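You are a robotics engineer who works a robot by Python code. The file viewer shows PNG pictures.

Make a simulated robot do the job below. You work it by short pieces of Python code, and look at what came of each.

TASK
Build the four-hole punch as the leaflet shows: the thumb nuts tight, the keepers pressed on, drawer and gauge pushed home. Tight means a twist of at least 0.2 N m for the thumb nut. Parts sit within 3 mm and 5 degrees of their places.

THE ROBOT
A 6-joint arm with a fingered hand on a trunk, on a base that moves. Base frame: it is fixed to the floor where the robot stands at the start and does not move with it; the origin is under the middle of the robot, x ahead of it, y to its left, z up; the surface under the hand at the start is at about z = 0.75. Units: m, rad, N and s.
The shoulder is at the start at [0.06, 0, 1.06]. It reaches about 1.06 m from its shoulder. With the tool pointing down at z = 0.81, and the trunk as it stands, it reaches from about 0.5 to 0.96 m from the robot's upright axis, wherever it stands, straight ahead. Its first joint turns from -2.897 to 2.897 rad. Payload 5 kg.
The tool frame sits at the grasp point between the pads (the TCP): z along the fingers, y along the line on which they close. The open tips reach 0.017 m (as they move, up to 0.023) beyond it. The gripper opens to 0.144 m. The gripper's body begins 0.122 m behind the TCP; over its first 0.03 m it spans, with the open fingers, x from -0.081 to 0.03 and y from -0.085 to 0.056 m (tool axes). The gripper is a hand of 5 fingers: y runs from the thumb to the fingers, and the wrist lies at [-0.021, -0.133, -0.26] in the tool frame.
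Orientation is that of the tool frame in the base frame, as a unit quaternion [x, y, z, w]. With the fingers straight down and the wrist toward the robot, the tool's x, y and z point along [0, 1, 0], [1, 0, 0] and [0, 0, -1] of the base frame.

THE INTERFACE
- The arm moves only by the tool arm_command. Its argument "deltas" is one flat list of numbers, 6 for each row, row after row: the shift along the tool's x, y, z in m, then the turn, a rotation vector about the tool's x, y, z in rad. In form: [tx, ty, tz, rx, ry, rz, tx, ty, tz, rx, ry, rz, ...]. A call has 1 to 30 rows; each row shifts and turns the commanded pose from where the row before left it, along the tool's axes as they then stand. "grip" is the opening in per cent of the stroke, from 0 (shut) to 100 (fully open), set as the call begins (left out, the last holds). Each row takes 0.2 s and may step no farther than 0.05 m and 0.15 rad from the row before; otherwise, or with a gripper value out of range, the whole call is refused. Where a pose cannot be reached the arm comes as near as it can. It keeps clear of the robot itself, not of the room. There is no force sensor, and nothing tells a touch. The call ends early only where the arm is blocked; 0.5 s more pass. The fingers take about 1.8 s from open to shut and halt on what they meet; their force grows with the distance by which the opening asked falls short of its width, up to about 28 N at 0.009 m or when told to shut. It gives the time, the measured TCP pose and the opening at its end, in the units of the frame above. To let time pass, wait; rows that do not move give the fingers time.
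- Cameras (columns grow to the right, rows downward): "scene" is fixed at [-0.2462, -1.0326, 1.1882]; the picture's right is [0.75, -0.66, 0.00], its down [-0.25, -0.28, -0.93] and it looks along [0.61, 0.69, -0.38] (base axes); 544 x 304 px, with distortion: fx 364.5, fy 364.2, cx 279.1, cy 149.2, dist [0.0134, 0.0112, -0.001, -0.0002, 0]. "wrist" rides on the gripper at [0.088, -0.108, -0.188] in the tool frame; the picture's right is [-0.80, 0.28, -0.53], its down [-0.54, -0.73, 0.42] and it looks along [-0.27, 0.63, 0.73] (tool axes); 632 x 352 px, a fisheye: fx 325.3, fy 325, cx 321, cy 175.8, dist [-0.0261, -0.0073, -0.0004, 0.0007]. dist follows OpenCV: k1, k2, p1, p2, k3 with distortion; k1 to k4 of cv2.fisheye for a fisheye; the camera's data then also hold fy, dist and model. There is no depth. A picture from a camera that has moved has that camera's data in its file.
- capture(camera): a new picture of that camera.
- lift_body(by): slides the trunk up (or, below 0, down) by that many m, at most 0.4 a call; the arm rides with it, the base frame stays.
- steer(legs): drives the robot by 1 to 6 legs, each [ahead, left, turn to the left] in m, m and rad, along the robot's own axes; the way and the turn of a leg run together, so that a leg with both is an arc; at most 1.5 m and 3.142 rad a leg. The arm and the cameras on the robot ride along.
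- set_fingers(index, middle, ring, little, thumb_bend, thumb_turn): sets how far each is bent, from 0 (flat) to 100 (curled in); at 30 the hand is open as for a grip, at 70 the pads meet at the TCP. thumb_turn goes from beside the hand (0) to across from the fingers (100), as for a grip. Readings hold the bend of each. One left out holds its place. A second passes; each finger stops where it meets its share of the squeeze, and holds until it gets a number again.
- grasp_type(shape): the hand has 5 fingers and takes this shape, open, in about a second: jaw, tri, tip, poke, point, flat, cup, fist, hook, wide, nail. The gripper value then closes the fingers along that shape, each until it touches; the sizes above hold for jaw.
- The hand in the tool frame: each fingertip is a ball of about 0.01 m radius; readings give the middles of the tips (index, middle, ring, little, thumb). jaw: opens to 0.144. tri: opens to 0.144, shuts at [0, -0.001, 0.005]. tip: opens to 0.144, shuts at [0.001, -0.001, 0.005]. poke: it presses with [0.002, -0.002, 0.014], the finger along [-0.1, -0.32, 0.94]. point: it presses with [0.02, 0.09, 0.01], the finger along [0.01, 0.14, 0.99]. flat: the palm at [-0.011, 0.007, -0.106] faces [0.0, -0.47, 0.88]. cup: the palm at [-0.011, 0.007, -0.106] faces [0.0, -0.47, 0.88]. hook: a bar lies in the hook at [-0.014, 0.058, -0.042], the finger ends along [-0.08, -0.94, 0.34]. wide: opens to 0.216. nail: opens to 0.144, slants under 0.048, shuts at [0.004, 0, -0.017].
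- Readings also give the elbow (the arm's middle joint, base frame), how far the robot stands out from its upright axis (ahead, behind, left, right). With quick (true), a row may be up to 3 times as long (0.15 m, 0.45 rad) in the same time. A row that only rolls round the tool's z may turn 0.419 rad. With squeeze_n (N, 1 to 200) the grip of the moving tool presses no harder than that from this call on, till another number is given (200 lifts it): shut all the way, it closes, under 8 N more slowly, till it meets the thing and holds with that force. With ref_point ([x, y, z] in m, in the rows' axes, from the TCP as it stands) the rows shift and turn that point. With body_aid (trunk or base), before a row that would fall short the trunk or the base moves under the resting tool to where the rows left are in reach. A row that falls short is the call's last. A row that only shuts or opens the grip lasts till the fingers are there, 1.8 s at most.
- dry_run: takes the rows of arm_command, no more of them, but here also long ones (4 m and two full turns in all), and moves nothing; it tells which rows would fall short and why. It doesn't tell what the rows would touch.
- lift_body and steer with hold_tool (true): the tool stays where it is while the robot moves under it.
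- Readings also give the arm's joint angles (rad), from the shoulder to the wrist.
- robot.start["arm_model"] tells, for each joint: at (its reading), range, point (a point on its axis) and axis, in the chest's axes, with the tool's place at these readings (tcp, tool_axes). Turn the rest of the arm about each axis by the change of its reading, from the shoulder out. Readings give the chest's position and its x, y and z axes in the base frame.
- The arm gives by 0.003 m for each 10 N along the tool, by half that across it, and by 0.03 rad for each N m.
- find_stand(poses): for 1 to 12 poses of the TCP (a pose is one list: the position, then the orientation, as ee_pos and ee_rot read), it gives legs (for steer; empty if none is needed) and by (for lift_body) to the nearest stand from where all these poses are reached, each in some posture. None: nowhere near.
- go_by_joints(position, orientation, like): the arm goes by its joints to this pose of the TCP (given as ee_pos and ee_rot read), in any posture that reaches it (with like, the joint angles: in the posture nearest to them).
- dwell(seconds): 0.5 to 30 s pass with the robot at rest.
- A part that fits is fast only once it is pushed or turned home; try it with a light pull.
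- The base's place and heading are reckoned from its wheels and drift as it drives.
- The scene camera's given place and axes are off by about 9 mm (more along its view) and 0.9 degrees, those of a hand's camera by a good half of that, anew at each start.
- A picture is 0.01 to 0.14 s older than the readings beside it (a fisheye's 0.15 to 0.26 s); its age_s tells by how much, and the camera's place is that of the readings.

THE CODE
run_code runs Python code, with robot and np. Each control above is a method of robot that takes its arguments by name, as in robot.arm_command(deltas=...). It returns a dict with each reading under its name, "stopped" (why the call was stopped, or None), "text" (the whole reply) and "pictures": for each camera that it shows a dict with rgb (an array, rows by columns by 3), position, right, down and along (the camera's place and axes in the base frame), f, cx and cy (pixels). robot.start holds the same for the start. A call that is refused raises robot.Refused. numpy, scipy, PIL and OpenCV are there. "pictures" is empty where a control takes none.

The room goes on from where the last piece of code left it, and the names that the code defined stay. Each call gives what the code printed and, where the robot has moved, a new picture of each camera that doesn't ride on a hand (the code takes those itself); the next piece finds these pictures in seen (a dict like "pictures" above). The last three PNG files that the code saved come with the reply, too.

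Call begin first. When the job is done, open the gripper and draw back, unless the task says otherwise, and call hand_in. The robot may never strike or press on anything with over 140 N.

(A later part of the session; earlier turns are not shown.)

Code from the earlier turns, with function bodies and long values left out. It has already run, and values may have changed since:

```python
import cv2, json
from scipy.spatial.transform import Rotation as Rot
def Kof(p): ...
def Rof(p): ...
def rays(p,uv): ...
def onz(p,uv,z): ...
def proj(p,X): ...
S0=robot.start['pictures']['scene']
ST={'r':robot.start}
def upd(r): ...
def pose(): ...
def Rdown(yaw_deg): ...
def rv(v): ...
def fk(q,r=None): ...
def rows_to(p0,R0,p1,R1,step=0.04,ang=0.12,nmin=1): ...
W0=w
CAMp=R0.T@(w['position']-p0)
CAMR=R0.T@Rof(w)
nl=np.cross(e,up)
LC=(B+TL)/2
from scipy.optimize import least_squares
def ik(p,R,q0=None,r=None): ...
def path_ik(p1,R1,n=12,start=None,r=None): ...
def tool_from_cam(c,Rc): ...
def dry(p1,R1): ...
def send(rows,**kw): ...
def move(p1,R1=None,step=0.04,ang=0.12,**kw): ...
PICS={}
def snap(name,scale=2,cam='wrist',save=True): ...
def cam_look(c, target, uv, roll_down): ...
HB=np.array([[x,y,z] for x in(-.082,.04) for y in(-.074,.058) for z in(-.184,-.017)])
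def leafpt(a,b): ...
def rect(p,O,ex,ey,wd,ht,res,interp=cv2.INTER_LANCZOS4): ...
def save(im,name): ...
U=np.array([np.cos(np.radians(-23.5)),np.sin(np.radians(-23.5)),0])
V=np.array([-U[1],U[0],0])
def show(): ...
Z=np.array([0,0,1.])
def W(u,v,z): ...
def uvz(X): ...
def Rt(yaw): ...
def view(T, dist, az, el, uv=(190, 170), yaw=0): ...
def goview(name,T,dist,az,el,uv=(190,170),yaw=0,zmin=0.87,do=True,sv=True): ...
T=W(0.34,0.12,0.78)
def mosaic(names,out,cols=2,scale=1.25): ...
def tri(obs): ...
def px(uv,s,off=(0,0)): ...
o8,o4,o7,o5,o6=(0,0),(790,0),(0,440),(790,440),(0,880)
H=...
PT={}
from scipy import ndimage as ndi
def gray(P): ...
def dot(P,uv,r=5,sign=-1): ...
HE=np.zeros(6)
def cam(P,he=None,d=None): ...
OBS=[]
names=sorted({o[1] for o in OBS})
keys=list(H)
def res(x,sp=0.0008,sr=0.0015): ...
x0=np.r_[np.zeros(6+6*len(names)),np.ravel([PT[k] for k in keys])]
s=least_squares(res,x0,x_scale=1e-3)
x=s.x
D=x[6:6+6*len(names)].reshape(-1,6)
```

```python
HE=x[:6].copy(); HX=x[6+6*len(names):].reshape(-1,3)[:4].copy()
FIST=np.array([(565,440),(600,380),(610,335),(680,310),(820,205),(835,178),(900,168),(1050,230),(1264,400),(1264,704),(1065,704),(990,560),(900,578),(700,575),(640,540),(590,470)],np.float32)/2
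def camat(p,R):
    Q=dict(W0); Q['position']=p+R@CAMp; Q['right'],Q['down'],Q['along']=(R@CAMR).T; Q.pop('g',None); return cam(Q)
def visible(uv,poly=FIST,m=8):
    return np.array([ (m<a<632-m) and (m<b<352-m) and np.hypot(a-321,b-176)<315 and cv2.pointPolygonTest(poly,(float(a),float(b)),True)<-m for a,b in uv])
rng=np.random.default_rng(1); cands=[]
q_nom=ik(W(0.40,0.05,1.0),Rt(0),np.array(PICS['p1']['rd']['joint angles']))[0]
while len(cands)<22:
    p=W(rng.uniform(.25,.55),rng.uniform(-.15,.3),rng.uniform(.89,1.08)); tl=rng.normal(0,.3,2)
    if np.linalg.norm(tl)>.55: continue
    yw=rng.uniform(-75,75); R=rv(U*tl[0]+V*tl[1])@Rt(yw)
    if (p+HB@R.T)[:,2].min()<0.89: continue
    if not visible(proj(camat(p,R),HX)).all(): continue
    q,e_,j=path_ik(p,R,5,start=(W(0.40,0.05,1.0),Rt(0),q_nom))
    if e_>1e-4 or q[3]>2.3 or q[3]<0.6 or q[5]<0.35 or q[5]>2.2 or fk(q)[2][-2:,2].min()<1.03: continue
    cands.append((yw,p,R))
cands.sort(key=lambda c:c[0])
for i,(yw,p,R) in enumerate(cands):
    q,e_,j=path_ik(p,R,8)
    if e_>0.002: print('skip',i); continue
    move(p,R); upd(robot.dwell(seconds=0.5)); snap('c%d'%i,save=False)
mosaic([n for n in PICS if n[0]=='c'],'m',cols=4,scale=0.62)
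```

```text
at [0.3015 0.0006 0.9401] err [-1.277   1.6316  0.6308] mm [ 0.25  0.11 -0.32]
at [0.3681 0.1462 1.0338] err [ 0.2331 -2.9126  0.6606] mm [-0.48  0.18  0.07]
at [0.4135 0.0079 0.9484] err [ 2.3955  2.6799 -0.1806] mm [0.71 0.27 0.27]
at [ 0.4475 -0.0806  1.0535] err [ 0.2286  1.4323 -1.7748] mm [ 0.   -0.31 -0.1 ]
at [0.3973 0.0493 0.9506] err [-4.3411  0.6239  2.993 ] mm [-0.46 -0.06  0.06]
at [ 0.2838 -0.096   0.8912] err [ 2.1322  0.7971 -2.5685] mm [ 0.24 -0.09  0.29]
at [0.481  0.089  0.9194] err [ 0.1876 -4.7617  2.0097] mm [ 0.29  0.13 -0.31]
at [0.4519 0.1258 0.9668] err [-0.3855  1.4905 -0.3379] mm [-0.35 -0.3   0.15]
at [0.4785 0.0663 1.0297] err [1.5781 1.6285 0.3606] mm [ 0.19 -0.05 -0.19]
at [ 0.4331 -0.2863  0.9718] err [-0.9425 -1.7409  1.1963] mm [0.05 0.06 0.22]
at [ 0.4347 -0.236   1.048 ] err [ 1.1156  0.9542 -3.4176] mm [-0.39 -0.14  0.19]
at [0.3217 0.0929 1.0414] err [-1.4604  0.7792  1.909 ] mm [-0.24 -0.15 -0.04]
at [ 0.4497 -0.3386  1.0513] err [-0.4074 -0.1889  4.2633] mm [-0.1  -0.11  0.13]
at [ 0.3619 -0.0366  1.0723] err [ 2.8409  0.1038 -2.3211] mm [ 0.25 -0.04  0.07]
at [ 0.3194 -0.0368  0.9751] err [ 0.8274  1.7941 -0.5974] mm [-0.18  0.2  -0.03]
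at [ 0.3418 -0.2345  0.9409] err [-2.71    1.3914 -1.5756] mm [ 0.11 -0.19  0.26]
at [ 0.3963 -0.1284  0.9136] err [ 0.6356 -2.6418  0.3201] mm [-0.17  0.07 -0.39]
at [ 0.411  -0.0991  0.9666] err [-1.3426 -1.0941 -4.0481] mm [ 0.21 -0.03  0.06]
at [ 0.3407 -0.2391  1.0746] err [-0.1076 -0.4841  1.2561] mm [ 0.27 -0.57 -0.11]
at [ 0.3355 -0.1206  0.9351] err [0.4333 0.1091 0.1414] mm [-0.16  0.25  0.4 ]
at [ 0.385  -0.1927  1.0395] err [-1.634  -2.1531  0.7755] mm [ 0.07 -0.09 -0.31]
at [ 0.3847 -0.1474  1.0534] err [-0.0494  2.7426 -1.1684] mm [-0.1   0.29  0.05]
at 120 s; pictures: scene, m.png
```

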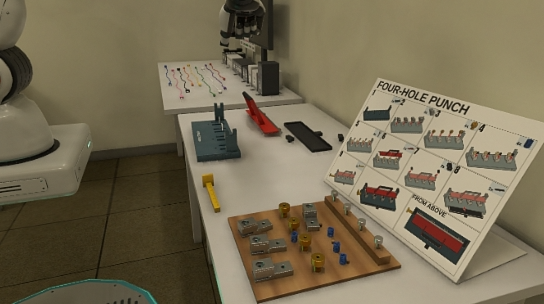

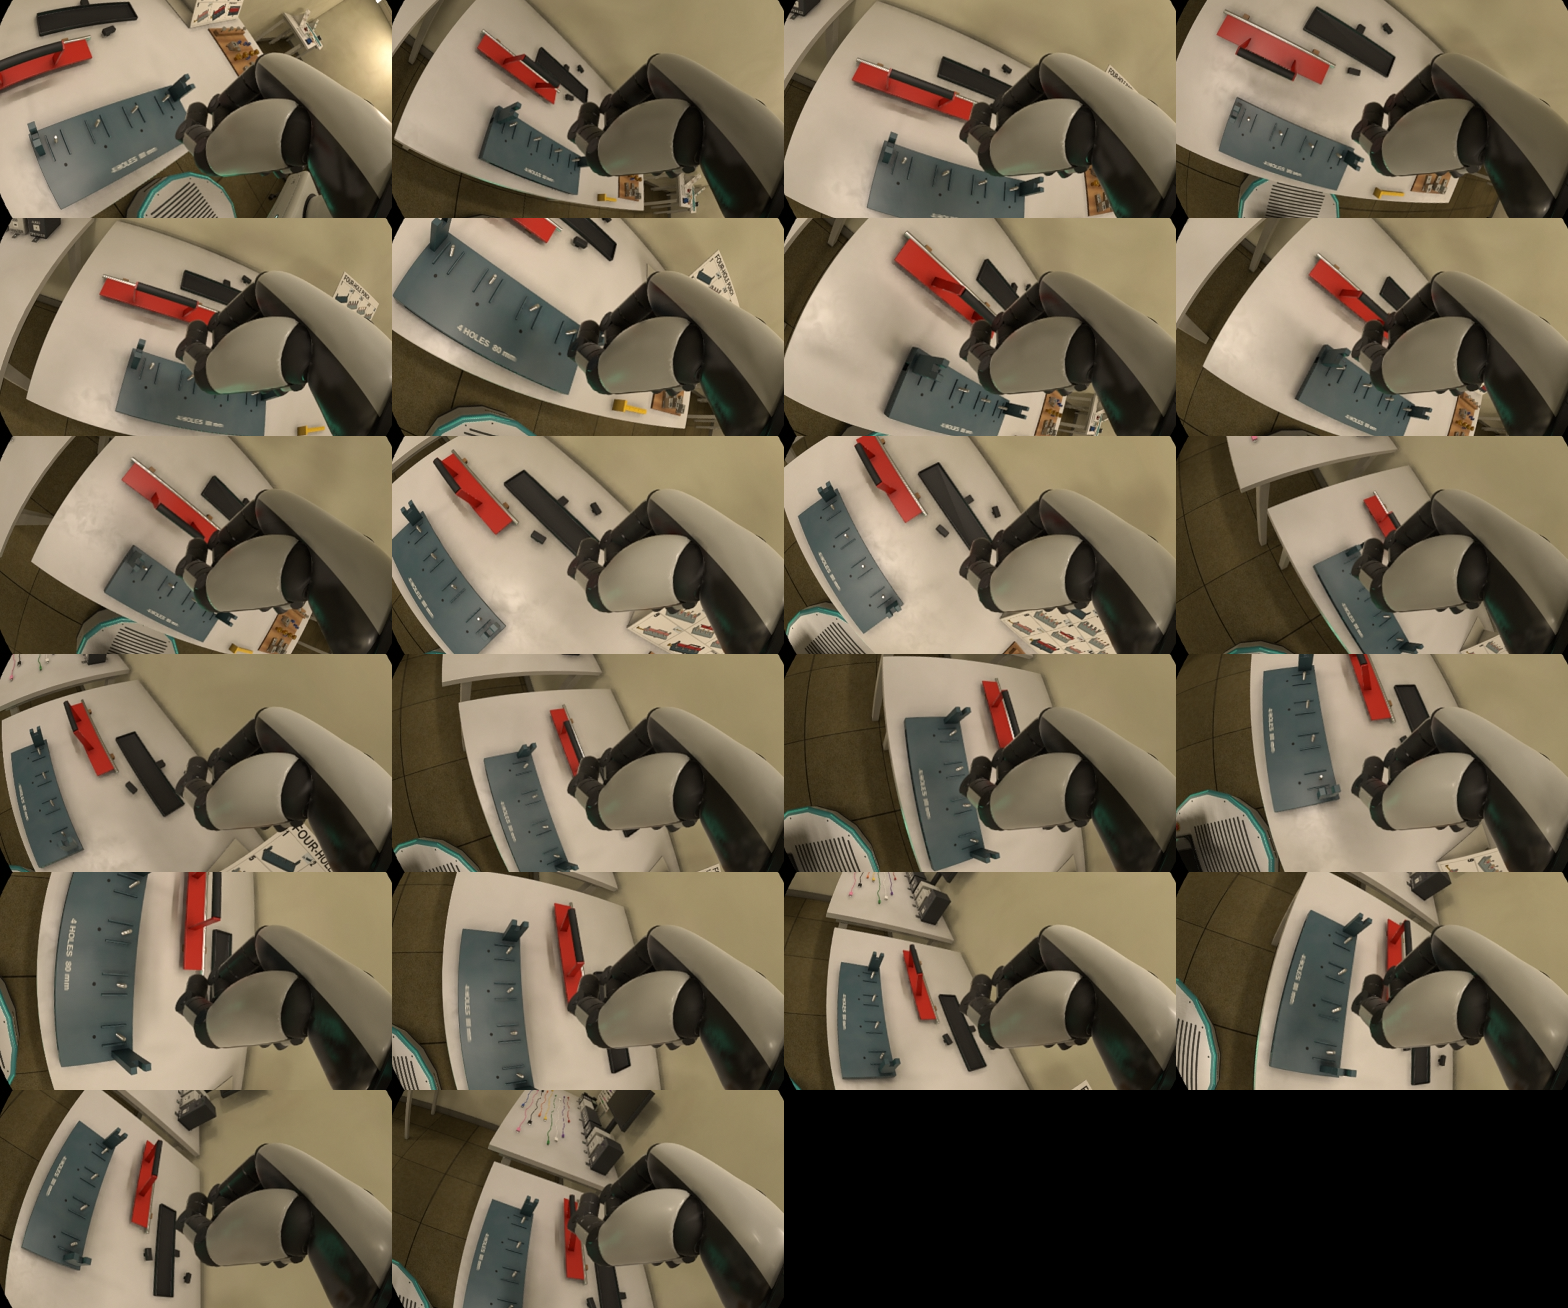

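```python
CN=[n for n in PICS if n[0] in 'cp']
def finddot(P,uv,r=5,s=4):
    g=gray(P); b=cv2.GaussianBlur(g,(0,0),1.3)-cv2.GaussianBlur(g,(0,0),3.0)
    x0,y0=int(round(uv[0])),int(round(uv[1])); sub=b[y0-s:y0+s+1,x0-s:x0+s+1]; iy,ix=np.unravel_index(sub.argmin(),sub.shape)
    return dot(P,(x0-s+ix,y0-s+iy),r)
DOTS={}
for n in CN:
    C=cam(PICS[n]); uv=proj(C,HX); DOTS[n]=np.array([finddot(PICS[n],a) for a in uv])
def srcpose(P,src):
    if src=='pic': R=Rof(P)@CAMR.T; u_,_,vt=np.linalg.svd(R); R=u_@vt; return P['position']-R@CAMp,R
    if src=='ee': return P['tool']
    if src=='fk':
        p,R,_=fk(P['rd']['joint angles'],P['rd']); u_,_,vt=np.linalg.svd(R); return p,u_@vt
    if src=='avg':
        a=[srcpose(P,s) for s in('pic','ee')]; return np.mean([b[0] for b in a],0),Rot.from_matrix([b[1] for b in a]).mean().as_matrix()
def withpose(P,p,R):
    Q=dict(P); Q['position']=p+R@CAMp; Q['right'],Q['down'],Q['along']=(R@CAMR).T; return Q
def holes(y): 
    return np.array([y[:3]+k*y[4]*np.array([np.sin(y[3]),np.cos(y[3]),0]) for k in(1.5,.5,-.5,-1.5)])
from scipy.sparse import lil_matrix
for src in ('pic','ee','fk','avg'):
    PP={n:withpose(PICS[n],*srcpose(PICS[n],src)) for n in CN}
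    def res(x):
        X=holes(x[6:11]); D=x[11:].reshape(-1,6)
        r=[(proj(cam(PP[n],x[:6],D[i]),X)-DOTS[n])/0.08 for i,n in enumerate(CN)]
        return np.r_[np.ravel(r),(D/np.r_[[.0007]*3,[.0012]*3]).ravel(),x[:6]/np.r_[[.006]*3,[.01]*3]]
    x0=np.r_[HE,HX.mean(0),np.radians(27),0.081,np.zeros(6*len(CN))]
    s=least_squares(res,x0,x_scale=1e-3,loss='soft_l1',f_scale=2,max_nfev=15); x=s.x; D=x[11:].reshape(-1,6)
    print(src,'cost',round(s.cost,1),'he',x[:3]*1000,np.degrees(x[3:6]),uvz(x[6:9]),np.degrees(x[9]),x[10],'\n  rms',D[:,:3].std(0)*1000,np.degrees(D[:,3:].std(0)),'px',(res(x)[:8*len(CN)]*0.08).std(), 'sd',np.sqrt(np.diag(np.linalg.inv(s.jac.T@s.jac)))[:11]*1000)
```

```text
pic cost 73.0 he [ 1.2861 -0.7722  2.0881] [-0.2169  0.5457 -0.3455] [0.3442 0.1169 0.7766] 26.935596324908573 0.08040591437232075 
  rms [0.8045 0.6664 0.4784] [0.0156 0.0126 0.0319] px 0.04431128108994165 sd [0.5583 0.4172 0.6861 0.9057 0.7079 1.0803 0.257  0.2611 0.631  1.2542 0.0952]
ee cost 76.0 he [ 0.6502 -0.4211  3.63  ] [-0.2123  0.5924 -0.3274] [0.3444 0.117  0.7758] 26.973747088042806 0.08020349437568147 
  rms [0.7583 0.689  0.5735] [0.0201 0.017  0.0534] px 0.04044512447452901 sd [0.5604 0.4252 0.696  0.9055 0.7251 1.0788 0.2641 0.2676 0.6245 1.2516 0.0942]
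fk cost 110.8 he [ 1.8148 -0.688   2.4228] [-0.2026  0.5017 -0.3355] [0.3442 0.1165 0.7769] 26.920010468391855 0.08046807156681145 
  rms [0.7126 0.8593 0.5337] [0.017  0.0118 0.0115] px 0.06585570976173019 sd [0.5655 0.4248 0.7077 0.9083 0.7373 1.092  0.2629 0.2698 0.6639 1.2696 0.1001]
avg cost 73.0 he [ 1.5486 -0.7271  2.2352] [-0.2108  0.5426 -0.3346] [0.3443 0.1169 0.7766] 26.945075984942786 0.08036889672982273 
  rms [0.7184 0.646  0.4223] [0.0115 0.0111 0.0185] px 0.04962239920830273 sd [0.5625 0.4141 0.6934 0.8885 0.7101 1.0623 0.2578 0.2582 0.6386 1.2317 0.0926]
at 120 s; pictures: none, as the robot has not moved
```

```python
HE=x[:6].copy(); BO=x[6:9].copy(); BA=x[9]
BX=np.array([np.cos(BA),-np.sin(BA),0]); BY=np.array([np.sin(BA),np.cos(BA),0]); BR=np.stack([BX,BY,Z],1)
CC={n:cam(PP[n],HE,D[i]) for i,n in enumerate(CN)}
def Bp(x,y,z): return BO+BR@np.array([x,y,z])/1000
def grid_img(im,x0,y0,res,sx,sy,step=10):
    # im columns: coordinate a = x0+sx*col*res ; rows: b = y0+sy*row*res (mm)
    im=im.copy(); h,w_=im.shape[:2]
    for a in np.arange(np.ceil(min(x0,x0+sx*w_*res)/step)*step,max(x0,x0+sx*w_*res),step):
        c=int(round((a-x0)/sx/res)); cv2.line(im,(c,0),(c,8),(255,255,0),1); cv2.putText(im,'%g'%a,(c-10,20),0,.35,(255,255,0),1)
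        for b in np.arange(np.ceil(min(y0,y0+sy*h*res)/step)*step,max(y0,y0+sy*h*res),step):
            r_=int(round((b-y0)/sy/res)); cv2.circle(im,(c,r_),1,(255,255,0),-1)
    for b in np.arange(np.ceil(min(y0,y0+sy*h*res)/step)*step,max(y0,y0+sy*h*res),step):
        r_=int(round((b-y0)/sy/res)); cv2.putText(im,'%g'%b,(2,r_+4),0,.35,(255,255,0),1)
    return im
def bright(im,g=0.7): return (255*(im/255.)**g).astype(np.uint8)
ims=[rect(CC[n],Bp(95,185,0),-BY,-BX,0.37,0.17,0.00025) for n in ('p7','c16','c5')]
save(np.vstack([grid_img(bright(i),185,95,.25,-1,-1) for i in ims[:2]]),'r1')
allr=np.array([rect(CC[n],Bp(95,185,0),-BY,-BX,0.37,0.17,0.00025) for n in CN if np.linalg.norm(CC[n]['position']-BO)<0.40])
print(len(allr)); save(grid_img(bright(np.median(allr,0)),185,95,.25,-1,-1),'r2')
```

```text
13
at 120 s; pictures: r1.png, r2.png
```

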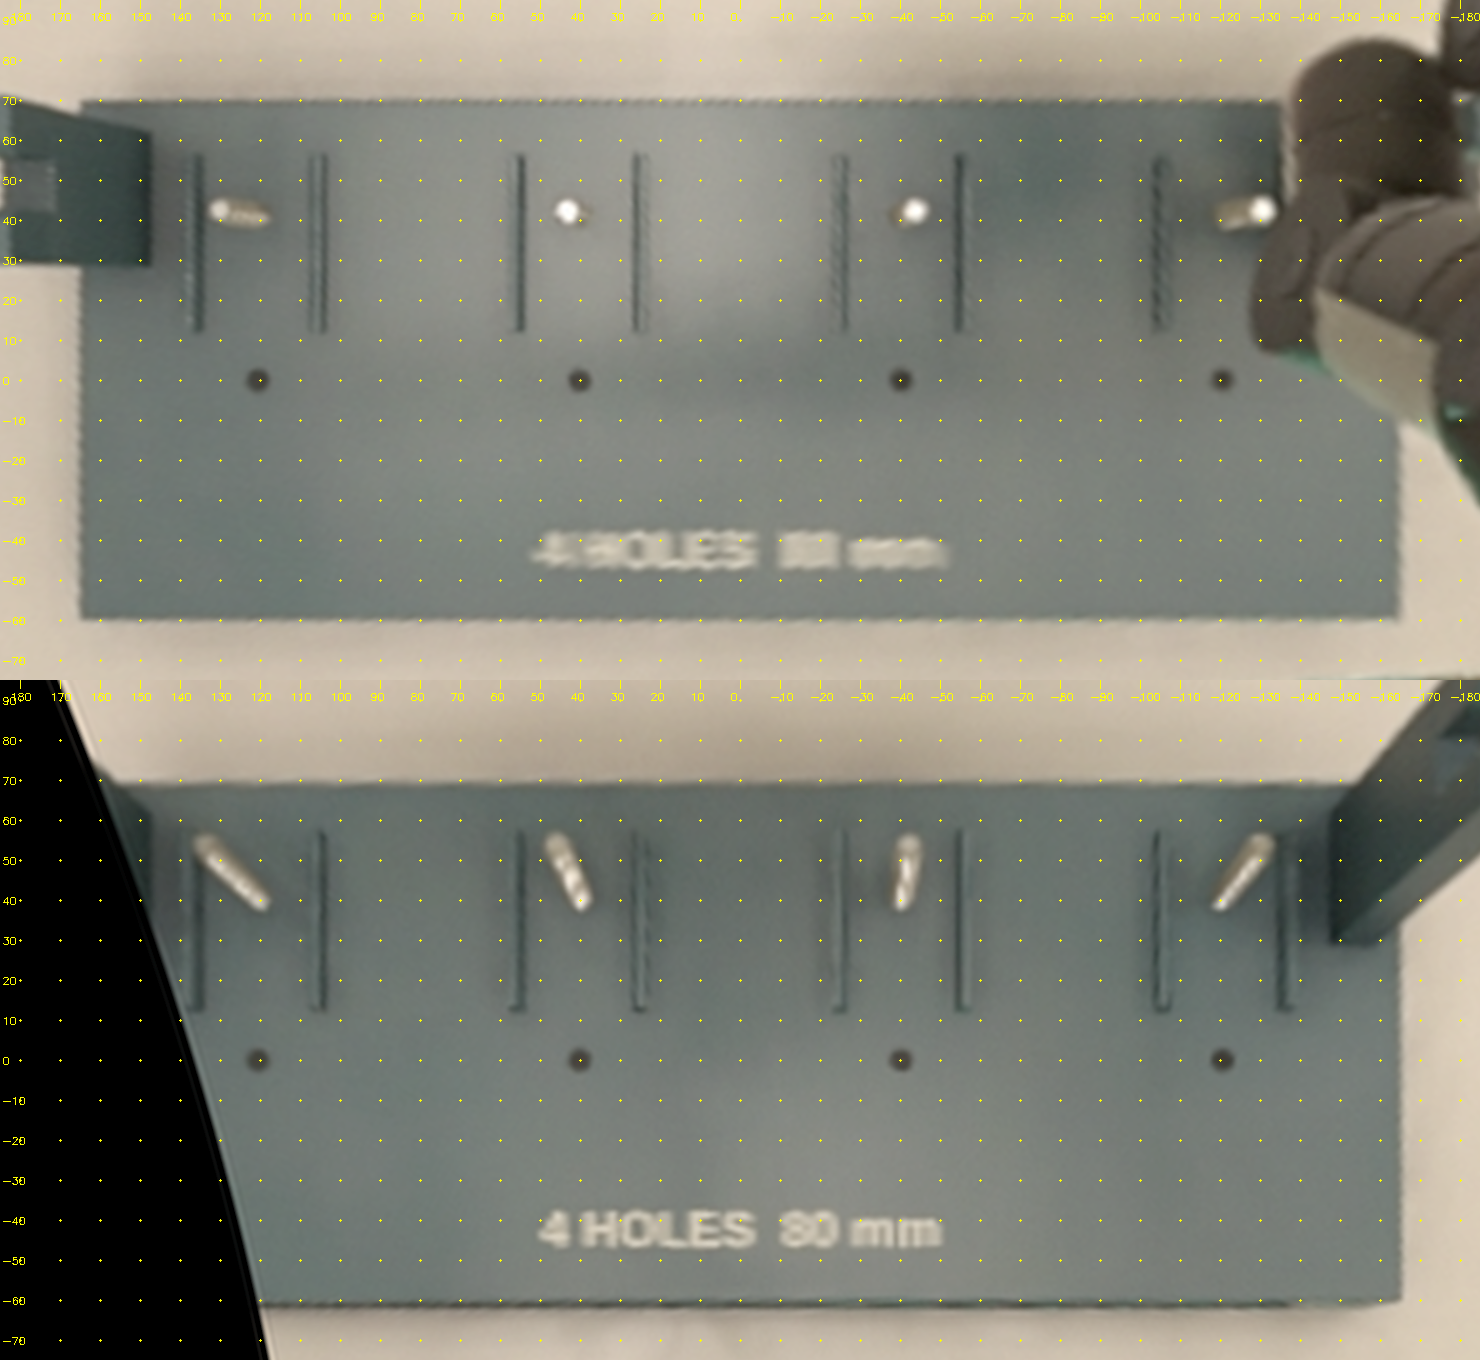

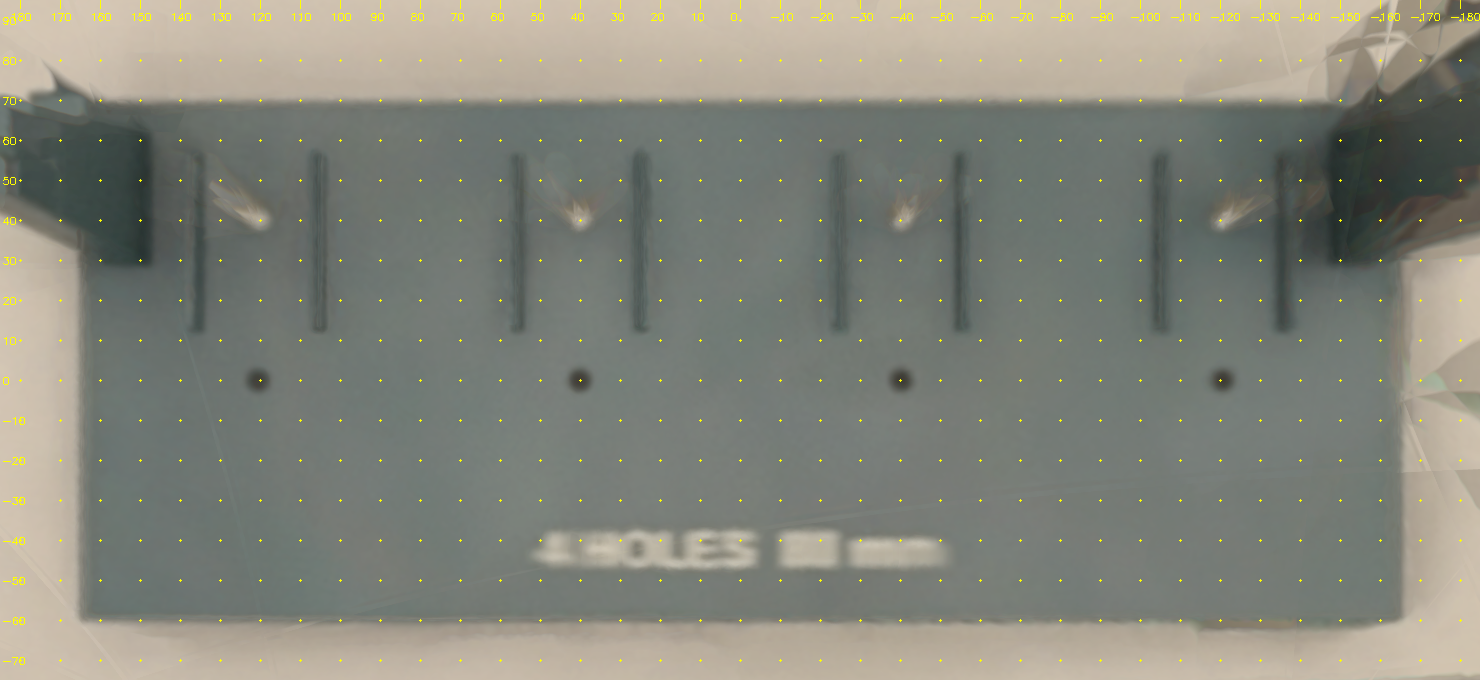

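```python
move(W(0.42,-0.2,1.03),Rt(0))
T=W(0.40,-0.49,0.77)
L=(('d1',(T,0.33,180,80,(170,190),-10)),('d2',(T,0.34,180,58,(170,170),-20)),('d3',(T,0.34,100,60,(170,190),-70)),('d4',(T,0.34,250,60,(170,190),20)))
for nm,args in L:
    p,R=view(*args); print('leaf clr',((p+HB@R.T-LC)@nl).min()); goview(nm,*args,do=False)
```

```text
at [ 0.3084 -0.3533  1.0309] err [ 2.9846 -2.4134  0.9   ] mm [ 0.57 -0.45 -0.17]
leaf clr 0.20302942661304804
d1 [ 0.3837 -0.6006  0.8929] [-0.25 -0.03 -0.97] ik 0.0 0.14 low 0.893 wrist z [1.178  1.1138]
  skipped
leaf clr 0.2722220705091813
d2 [ 0.3072 -0.6032  0.8731] [ 0.08  0.03 -1.  ] ik 0.0 0.19 low 0.881 wrist z [1.1223 1.0694]
  skipped
leaf clr 0.2989208694589262
d3 [ 0.292  -0.475   0.9052] [-0.12 -0.15 -0.98] ik 0.0 0.34 low 0.907 wrist z [1.1491 1.0989]
  skipped
leaf clr 0.12035122672901316
d4 [ 0.4459 -0.6341  0.8554] [-0.15  0.22 -0.96] ik 0.0257 0.48 low 0.848 wrist z [1.1064 1.051 ]
  skipped
at 122 s; pictures: scene
```

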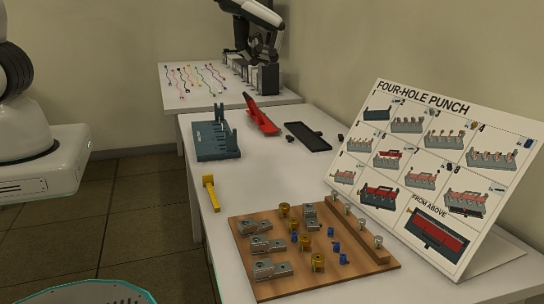

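```python
for nm,args in L[:3][::-1]: goview(nm,*args)
```

```text
d3 [ 0.292  -0.475   0.9052] [-0.12 -0.15 -0.98] ik 0.0 0.34 low 0.907 wrist z [1.1491 1.0989]
at [ 0.0779 -0.5535  0.9075] err [-0.4483 -1.479   2.3408] mm [-0.26  0.19  0.22]
d2 [ 0.3072 -0.6032  0.8731] [ 0.08  0.03 -1.  ] ik 0.0 1.45 low 0.881 wrist z [1.1223 1.0694]
at [ 0.0549 -0.6235  0.8878] err [13.7105 52.1553 14.7257] mm [ -3.12   4.64 -23.9 ]
d1 [ 0.3837 -0.6006  0.8929] [-0.25 -0.03 -0.97] ik 0.0 0.37 low 0.893 wrist z [1.178  1.1138]
at [ 0.1118 -0.7027  0.8913] err [-0.6207  1.0803 -1.5605] mm [0.04 0.19 0.1 ]
at 130 s; pictures: scene, d3.png, d2.png, d1.png
```

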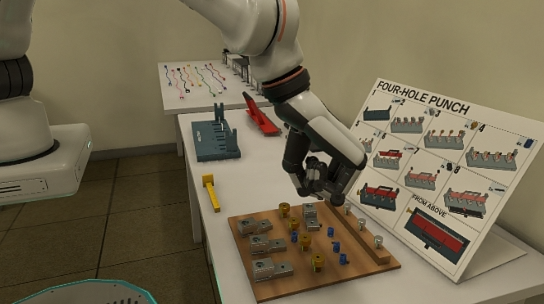

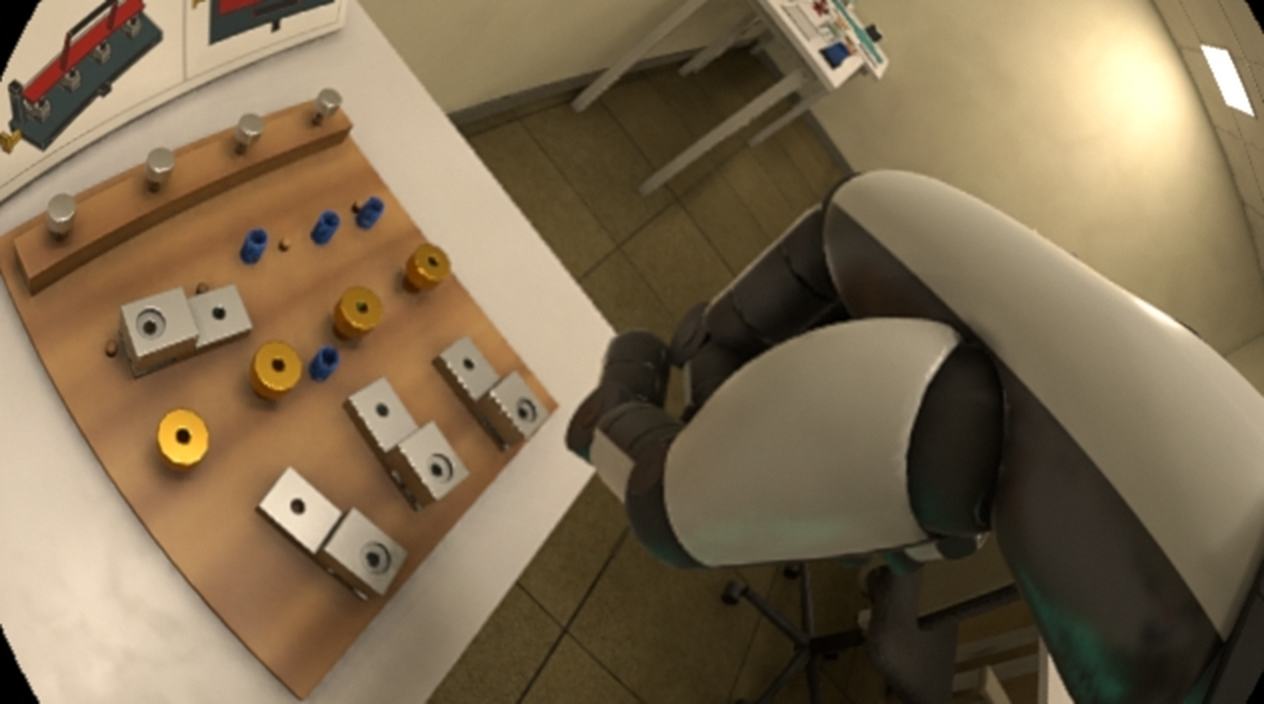

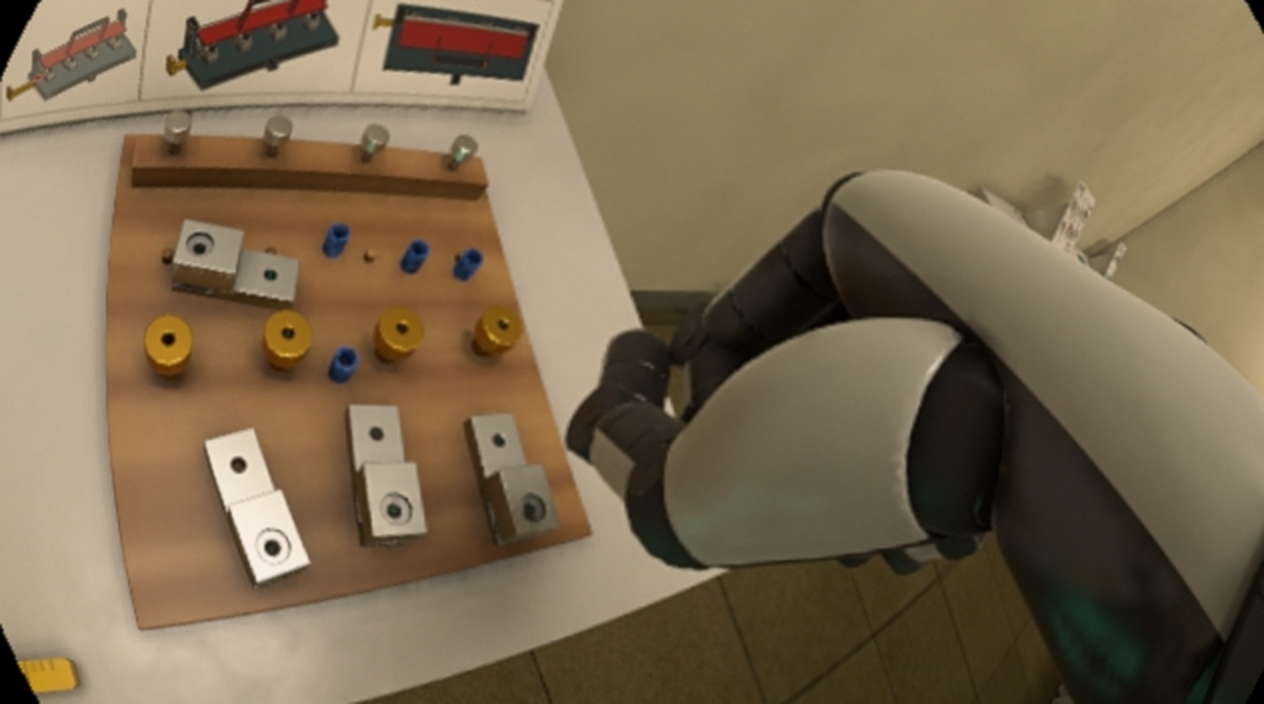

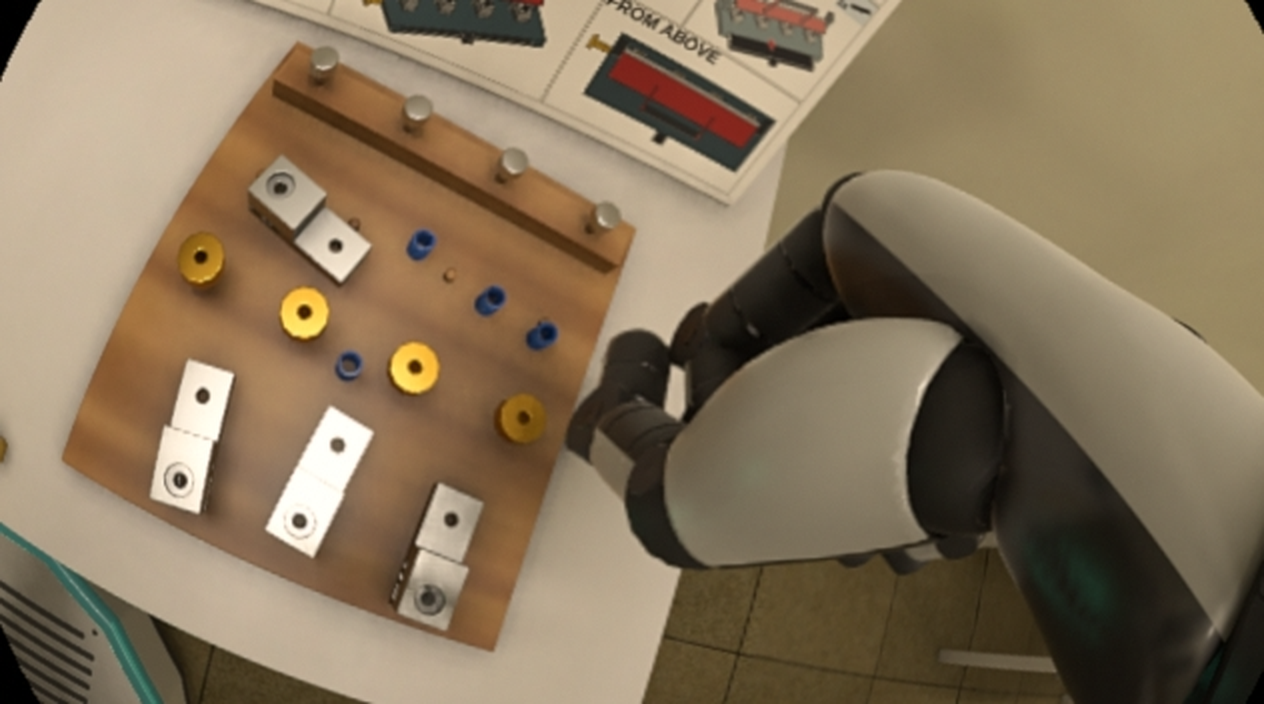

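```python
def camavg(P): return cam(withpose(P,*srcpose(P,'avg')))
F={'A_t':[(203,396),(238,464),(297,506)],'B_t':[(337,444),(376,433),(382,410)],'C_t':[(451,519),(498,440),(468,364)],'D_t':[(336,246),(270,274),(219,313)],
'N1':[(201,257),(168,339),(183,436)],'N2':[(304,312),(288,333),(279,362)],'N3':[(415,367),(402,328),(362,307)],'N4':[(523,417),(503,324),(433,261)]}
G={'A_b':[(179,481),(272,547),(376,557)],'B_b':[(299,521),(395,510),(439,468)],'C_b':[(429,599),(534,510),(526,410)],'D_b':[(280,187),(200,244),(150,326)],
'A_c1':[(188,360),(206,439),(258,505)],'A_c2':[(235,373),(252,429),(291,468)],'A_c3':[(165,427),(228,501),(322,548)],'A_c4':[(215,440),(281,490),(355,508)],'A_c5':[(201,513),(309,564),(406,553)],'A_c6':[(150,496),(255,584),(373,596)],
'P1':[(325,59),(178,120),(61,206)],'P2':[(418,107),(279,124),(161,158)],'P3':[(514,159),(376,133),(251,124)],'P4':[(606,213),(465,144),(330,98)],
'S1':[(425,239),(340,233),(258,237)],'S2':[(494,296),(419,249),(330,219)],'S3':[(545,331),(472,257),(375,205)],'S4':[(350,363),(346,357),(329,356)],
'b1':[(63,458),(139,629),(303,697)],'b2':[(494,651),(592,535),(558,408)],'peg':[(450,273),(370,256),(285,243)]}
DN=['d1','d2','d3']; DC={n:camavg(PICS[n]) for n in DN}
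OBS=[]
for k,o in {**F,**G}.items():
    for n,uv in zip(DN,o): OBS.append((k,n,dot(PICS[n],px(uv,2),5) if k in F else px(uv,2),0.2 if k in F else 0.6))
keys=list(F)+list(G); X0=np.array([tri([(DC[n],uv) for k2,n,uv,s_ in OBS if k2==k])[0] for k in keys])
def corr(C,d):
    Q=dict(C); R=Rof(C); c=C['position']; t=c-R@(CAMR.T@CAMp); Rd=rv(d[3:]); Q['position']=t+Rd@(c-t)+d[:3]; Q['right'],Q['down'],Q['along']=(Rd@R).T; return Q
def res(x):
    D=x[:18].reshape(3,6); X=x[18:].reshape(-1,3); C={n:corr(DC[n],D[i]) for i,n in enumerate(DN)}
    return np.r_[np.ravel([(proj(C[n],X[keys.index(k)])[0]-uv)/s for k,n,uv,s in OBS]),(D/np.r_[[.0007]*3,[.0012]*3]).ravel()]
s=least_squares(res,np.r_[np.zeros(18),X0.ravel()],x_scale=1e-3,max_nfev=10); D=s.x[:18].reshape(3,6); print(s.cost,D[:,:3]*1000)
DC={n:corr(DC[n],D[i]) for i,n in enumerate(DN)}
BP={k:X for k,X in zip(keys,s.x[18:].reshape(-1,3))}
for k,X in BP.items(): print(k,(uvz(X)*1000).round(1))
```

```text
40.742331810527325 [[-0.2389  0.161   0.3119]
 [ 0.1572 -0.2996 -0.3952]
 [ 0.0817  0.1386  0.0832]]
A_t [ 362.7 -433.6  772.6]
B_t [ 369.6 -505.5  772. ]
C_t [ 357.1 -572.1  771.9]
D_t [ 460.5 -462.9  771.9]
N1 [ 418.9 -404.9  787.6]
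N2 [ 418.  -465.2  788.2]
N3 [ 417.3 -525.3  788.5]
N4 [ 417.1 -585.7  788. ]
A_b [ 321.5 -440.2  786.5]
B_b [ 328.4 -500.3  786. ]
C_b [ 315.4 -570.7  786.6]
D_b [ 469.7 -422.8  785.7]
A_c1 [ 375.4 -419.2  771.5]
A_c2 [ 378.7 -443.9  771.4]
A_c3 [ 342.1 -424.3  786.4]
A_c4 [ 345.  -449.7  786.6]
A_c5 [ 312.1 -454.9  783.6]
A_c6 [ 308.5 -428.4  778.9]
P1 [ 539.8 -406.4  801.1]
P2 [ 538.5 -466.2  802.5]
P3 [ 538.1 -525.9  801.8]
P4 [ 536.8 -585.3  802.4]
S1 [ 483.5 -504.5  778. ]
S2 [ 472.3 -550.6  779.2]
S3 [ 466.9 -583.5  780.4]
S4 [ 407.6 -495.9  779.7]
b1 [ 299.2 -369.7  759. ]
b2 [ 295.9 -620.8  756.8]
peg [ 478.2 -526.   763.9]
at 130 s; pictures: none, as the robot has not moved
```

```python
def safe_path(p,R,n=12):
    p0,R0=pose(); q=np.array(ST['r']['joint angles']); w_=Rot.from_matrix(R0.T@R).as_rotvec(); worst=0; q5=9; jump=0
    for i in range(1,n+1):
        qn,e_=ik(p0+(p-p0)*i/n,R0@rv(w_*i/n),q); worst=max(worst,e_); q5=min(q5,abs(qn[5])); jump=max(jump,np.abs(qn-q).max()); q=qn
    return round(worst,4),round(q5,2),round(jump,2),q
HBF=np.array([[x,y,z] for x in(-.082,.04) for y in(-.074,.058) for z in(-.184,-.017)]+[[-.021,-.133,-.26]])
move(W(0.40,-0.50,0.97),Rt(-30))
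for nm,args in (('e1',(W(0.40,-0.44,0.775),0.22,100,38,(170,120),-80)),('e2',(W(0.40,-0.44,0.775),0.22,130,45,(150,140),-60)),('e3',(W(0.50,-0.47,0.78),0.24,120,40,(170,120),-75)),('e4',(W(0.36,-0.5,0.775),0.22,180,45,(150,150),-20))):
    p,R=view(*args); print(nm,uvz(p),uvz(R[:,2]).round(2),'leaf',((p+HB@R.T-LC)@nl).min().round(3),'low',(p+HB@R.T)[:,2].min().round(3),safe_path(p,R))
```

```text
at [ 0.1673 -0.618   0.9703] err [-0.1495  0.0297  0.3   ] mm [ 0.04 -0.11 -0.28]
e1 [ 0.2649 -0.4294  0.7759] [-0.1  -0.32 -0.94] leaf 0.239 low 0.764 (np.float64(0.0), np.float64(0.32), np.float64(0.5), array([ 0.1828,  0.5221,  0.    ,  2.2349, -1.7255,  1.1597,  2.2365]))
e2 [ 0.2749 -0.4992  0.7812] [ 0.07 -0.26 -0.96] leaf 0.259 low 0.776 (np.float64(0.0), np.float64(0.18), np.float64(0.62), array([ 0.5152,  0.4104,  0.    ,  2.3742, -2.4099,  0.7732,  2.5234]))
e3 [ 0.3593 -0.4763  0.7762] [ 0.08 -0.24 -0.97] leaf 0.182 low 0.771 (np.float64(0.0), np.float64(0.25), np.float64(0.48), array([ 0.3352,  0.5498,  0.    ,  2.117 , -1.9403,  0.8469,  2.3463]))
e4 [ 0.3175 -0.6282  0.7707] [ 0.26 -0.04 -0.96] leaf 0.226 low 0.763 (np.float64(0.0), np.float64(0.33), np.float64(0.27), array([ 1.0585,  0.6786,  0.    ,  1.8917,  1.6908,  0.6795, -2.5228]))
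at 132 s; pictures: scene
```

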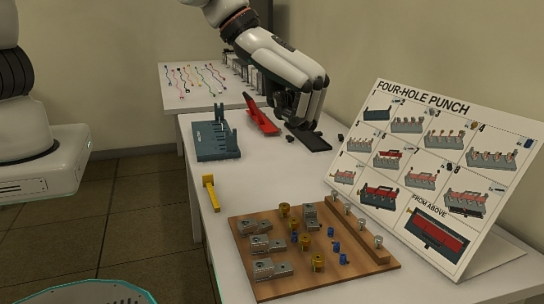

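```python
SC=S0['position']; pv=SC+0.36*S0['along']+0.06*S0['down']; print(pv,uvz(pv))
for yw in (-90,-60,-30,0): print(yw,safe_path(pv,Rt(yw)))
move(pv,Rt(-30))
def hand():
    r=ST['r']; print(r['shape'],r['gripper_width'],r['bend'],(np.array(r['fingertips'])*1000).round(1).tolist())
def grip(g,n=1,**kw): return upd(robot.arm_command(deltas=[0]*6*n,grip=float(g),**kw))
ims=[];ims2=[]
for sh in ('tri','tip'):
    upd(robot.grasp_type(shape=sh)); hand()
    for g in (30,17):
        grip(g); upd(robot.dwell(seconds=0.5)); hand(); ims.append(snap('tmp',cam='scene',save=False)['rgb']); ims2.append(snap('hand_%s%d'%(sh,g),save=False)['rgb'])
def tile(ims,out,cols=2,scale=1.4):
    ims=[cv2.resize(i,None,fx=scale,fy=scale,interpolation=cv2.INTER_CUBIC) for i in ims]
    h=max(i.shape[0] for i in ims); w_=max(i.shape[1] for i in ims); ims=[np.pad(i,((0,h-i.shape[0]),(0,w_-i.shape[1]),(0,0))) for i in ims]
    while len(ims)%cols: ims.append(np.zeros_like(ims[0]))
    save(np.vstack([np.hstack(ims[i:i+cols]) for i in range(0,len(ims),cols)]),out)
tile(ims,'m1');tile(ims2,'m2',scale=1.25)
```

```text
[-0.0403 -0.7993  0.9975] [ 0.2817 -0.7491  0.9975]
-90 (np.float64(0.0), np.float64(0.5), np.float64(0.14), array([ 0.8807,  0.5054,  0.    ,  1.3851, -0.8079,  0.9389,  0.7419]))
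-60 (np.float64(0.0), np.float64(0.51), np.float64(0.05), array([ 0.9947,  0.4627,  0.    ,  1.4492, -0.2301,  0.6777, -0.0877]))
-30 (np.float64(0.0), np.float64(0.52), np.float64(0.09), array([ 1.0998,  0.5476,  0.    ,  1.3209,  0.2544,  0.8988, -1.0832]))
0 (np.float64(0.0), np.float64(0.54), np.float64(0.2), array([ 1.1554,  0.752 ,  0.    ,  0.9937,  0.2391,  1.3994, -1.7398]))
at [-0.0391 -0.8024  0.998 ] err [ 1.21  -3.116  0.522] mm [0.22 0.43 0.12]
tri 0.1379 [32.0, 32.0, 96.0, 97.0, 29.0, 97.0] [[12.4, 76.1, 7.2], [-11.9, 77.2, 5.8], [-35.1, -10.6, -79.4], [-52.9, -12.6, -88.9], [2.0, -78.8, 4.0]]
tri 0.0433 [58.0, 58.0, 95.0, 96.0, 58.0, 100.0] [[11.9, 30.9, 6.6], [-12.2, 31.0, 5.5], [-35.0, -10.4, -78.0], [-52.7, -11.9, -87.4], [0.5, -33.5, 4.4]]
tri 0.0237 [63.0, 63.0, 95.0, 96.0, 64.0, 100.0] [[11.9, 21.8, 4.6], [-11.1, 21.9, 6.5], [-35.0, -10.1, -79.8], [-52.1, -11.7, -87.9], [0.5, -24.5, 4.9]]
tip 0.1391 [31.0, 91.0, 95.0, 96.0, 30.0, 97.0] [[0.8, 79.8, 5.2], [-13.0, -5.8, -60.8], [-35.0, -10.1, -79.8], [-52.1, -11.7, -87.9], [0.9, -82.7, 2.8]]
tip 0.0428 [58.0, 93.0, 95.0, 96.0, 58.0, 100.0] [[0.3, 31.0, 6.2], [-11.9, -5.1, -66.1], [-34.8, -9.9, -78.2], [-51.9, -12.0, -86.3], [0.0, -32.9, 3.7]]
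tip 0.0233 [63.0, 93.0, 95.0, 96.0, 63.0, 100.0] [[-0.3, 21.5, 6.0], [-12.0, -5.9, -67.5], [-34.9, -10.0, -78.1], [-52.0, -12.1, -87.2], [0.0, -23.2, 3.6]]
at 145 s; pictures: scene, m1.png, m2.png
```

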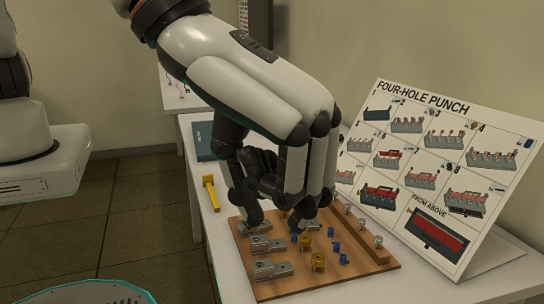

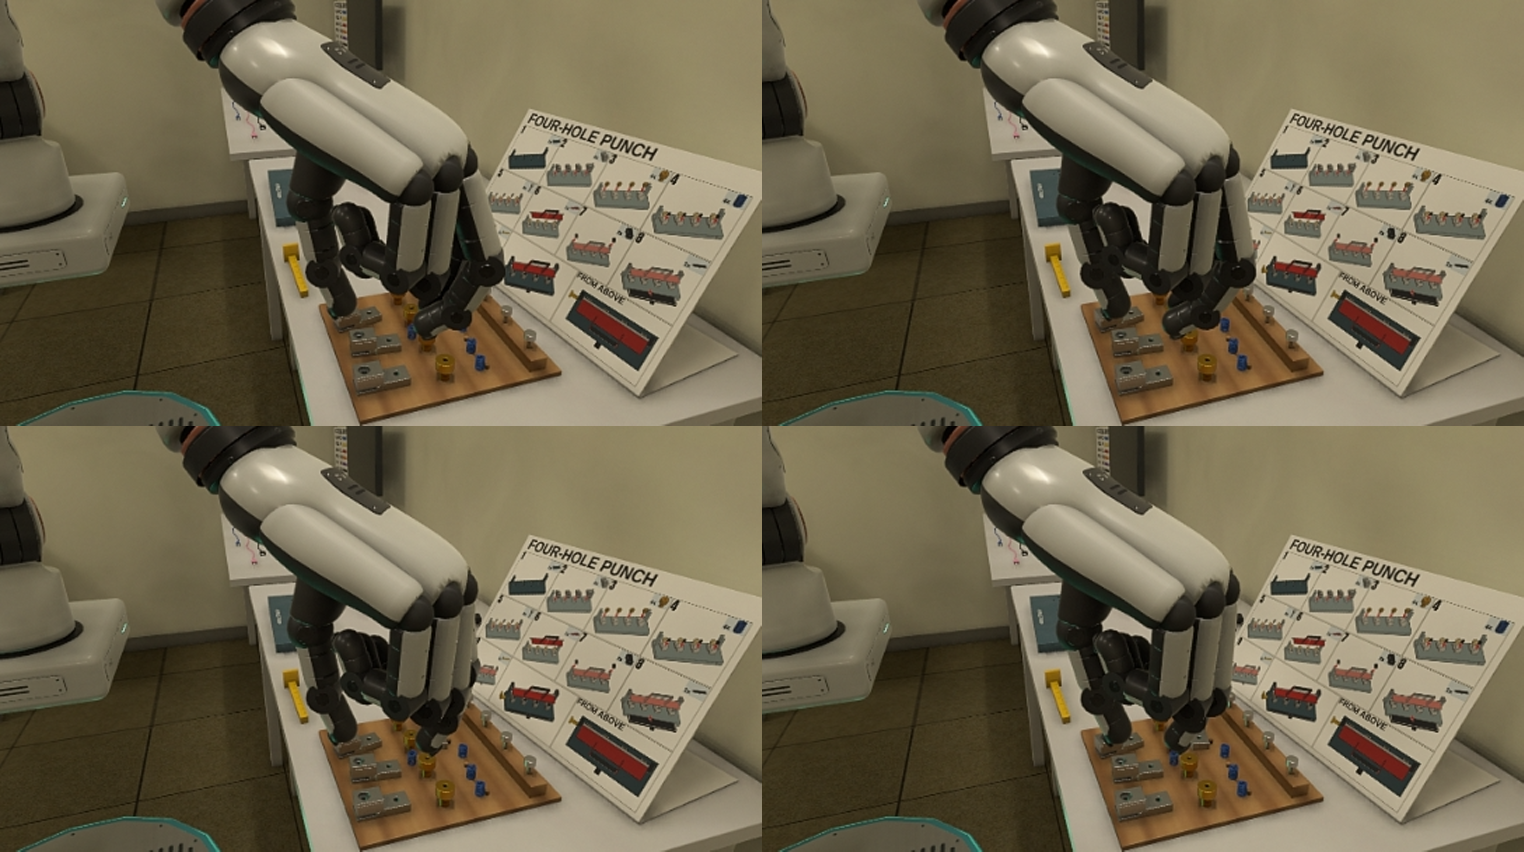

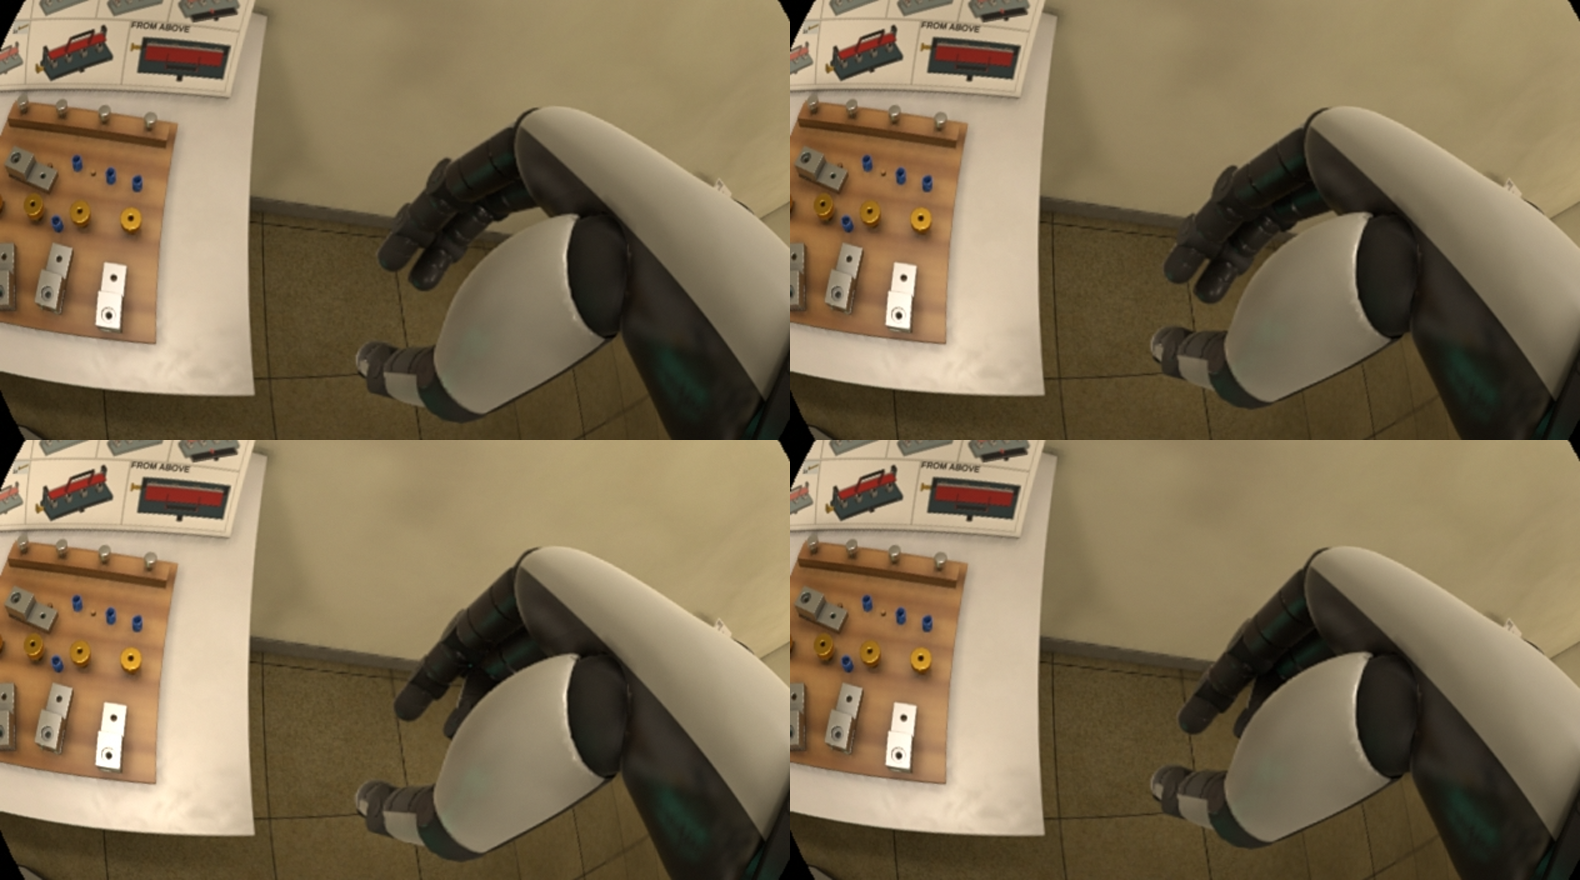

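```python
pv2=SC+0.33*S0['along']-0.055*S0['down']; pv2=np.array([pv2[0],pv2[1],1.10]); print(uvz(pv2))
ims=[]
for yw in (-18,-108):
    print(safe_path(pv2,Rt(yw))); move(pv2,Rt(yw)); upd(robot.dwell(seconds=0.5)); P=snap('hs%d'%-yw,cam='scene',save=False); p,R=pose()
    if yw==-18: im=rect(P,p+R@np.array([0,-.1,-.12]),R[:,1],R[:,2],0.2,0.16,0.00025); ims.append(grid_img(bright(im),-100,-120,.25,1,1))
    else: im=rect(P,p+R@np.array([-.1,0.02,-.12]),R[:,0],R[:,2],0.2,0.16,0.00025); ims.append(grid_img(bright(im),-100,-120,.25,1,1))
hand(); tile(ims,'m1',scale=1)
```

```text
[ 0.2865 -0.7345  1.1   ]
(np.float64(0.0), np.float64(0.94), np.float64(0.03), array([ 1.1096,  0.5497,  0.    ,  1.0665,  0.1449,  1.29  , -1.2933]))
at [-0.0292 -0.7858  1.0996] err [ 0.9545  1.973  -0.4   ] mm [-0.27 -0.25  0.17]
(np.float64(0.0), np.float64(0.93), np.float64(0.23), array([ 0.8043,  0.5375,  0.    ,  1.0856, -1.0213,  1.4684,  0.7742]))
at [-0.0317 -0.7881  1.0999] err [-1.5455 -0.327  -0.1   ] mm [0.12 0.32 0.17]
tip 0.0233 [63.0, 93.0, 95.0, 96.0, 63.0, 100.0] [[-0.3, 21.5, 6.0], [-12.0, -5.9, -67.5], [-34.9, -10.0, -78.1], [-52.0, -12.1, -87.2], [0.0, -23.2, 3.6]]
at 151 s; pictures: scene, m1.png
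```

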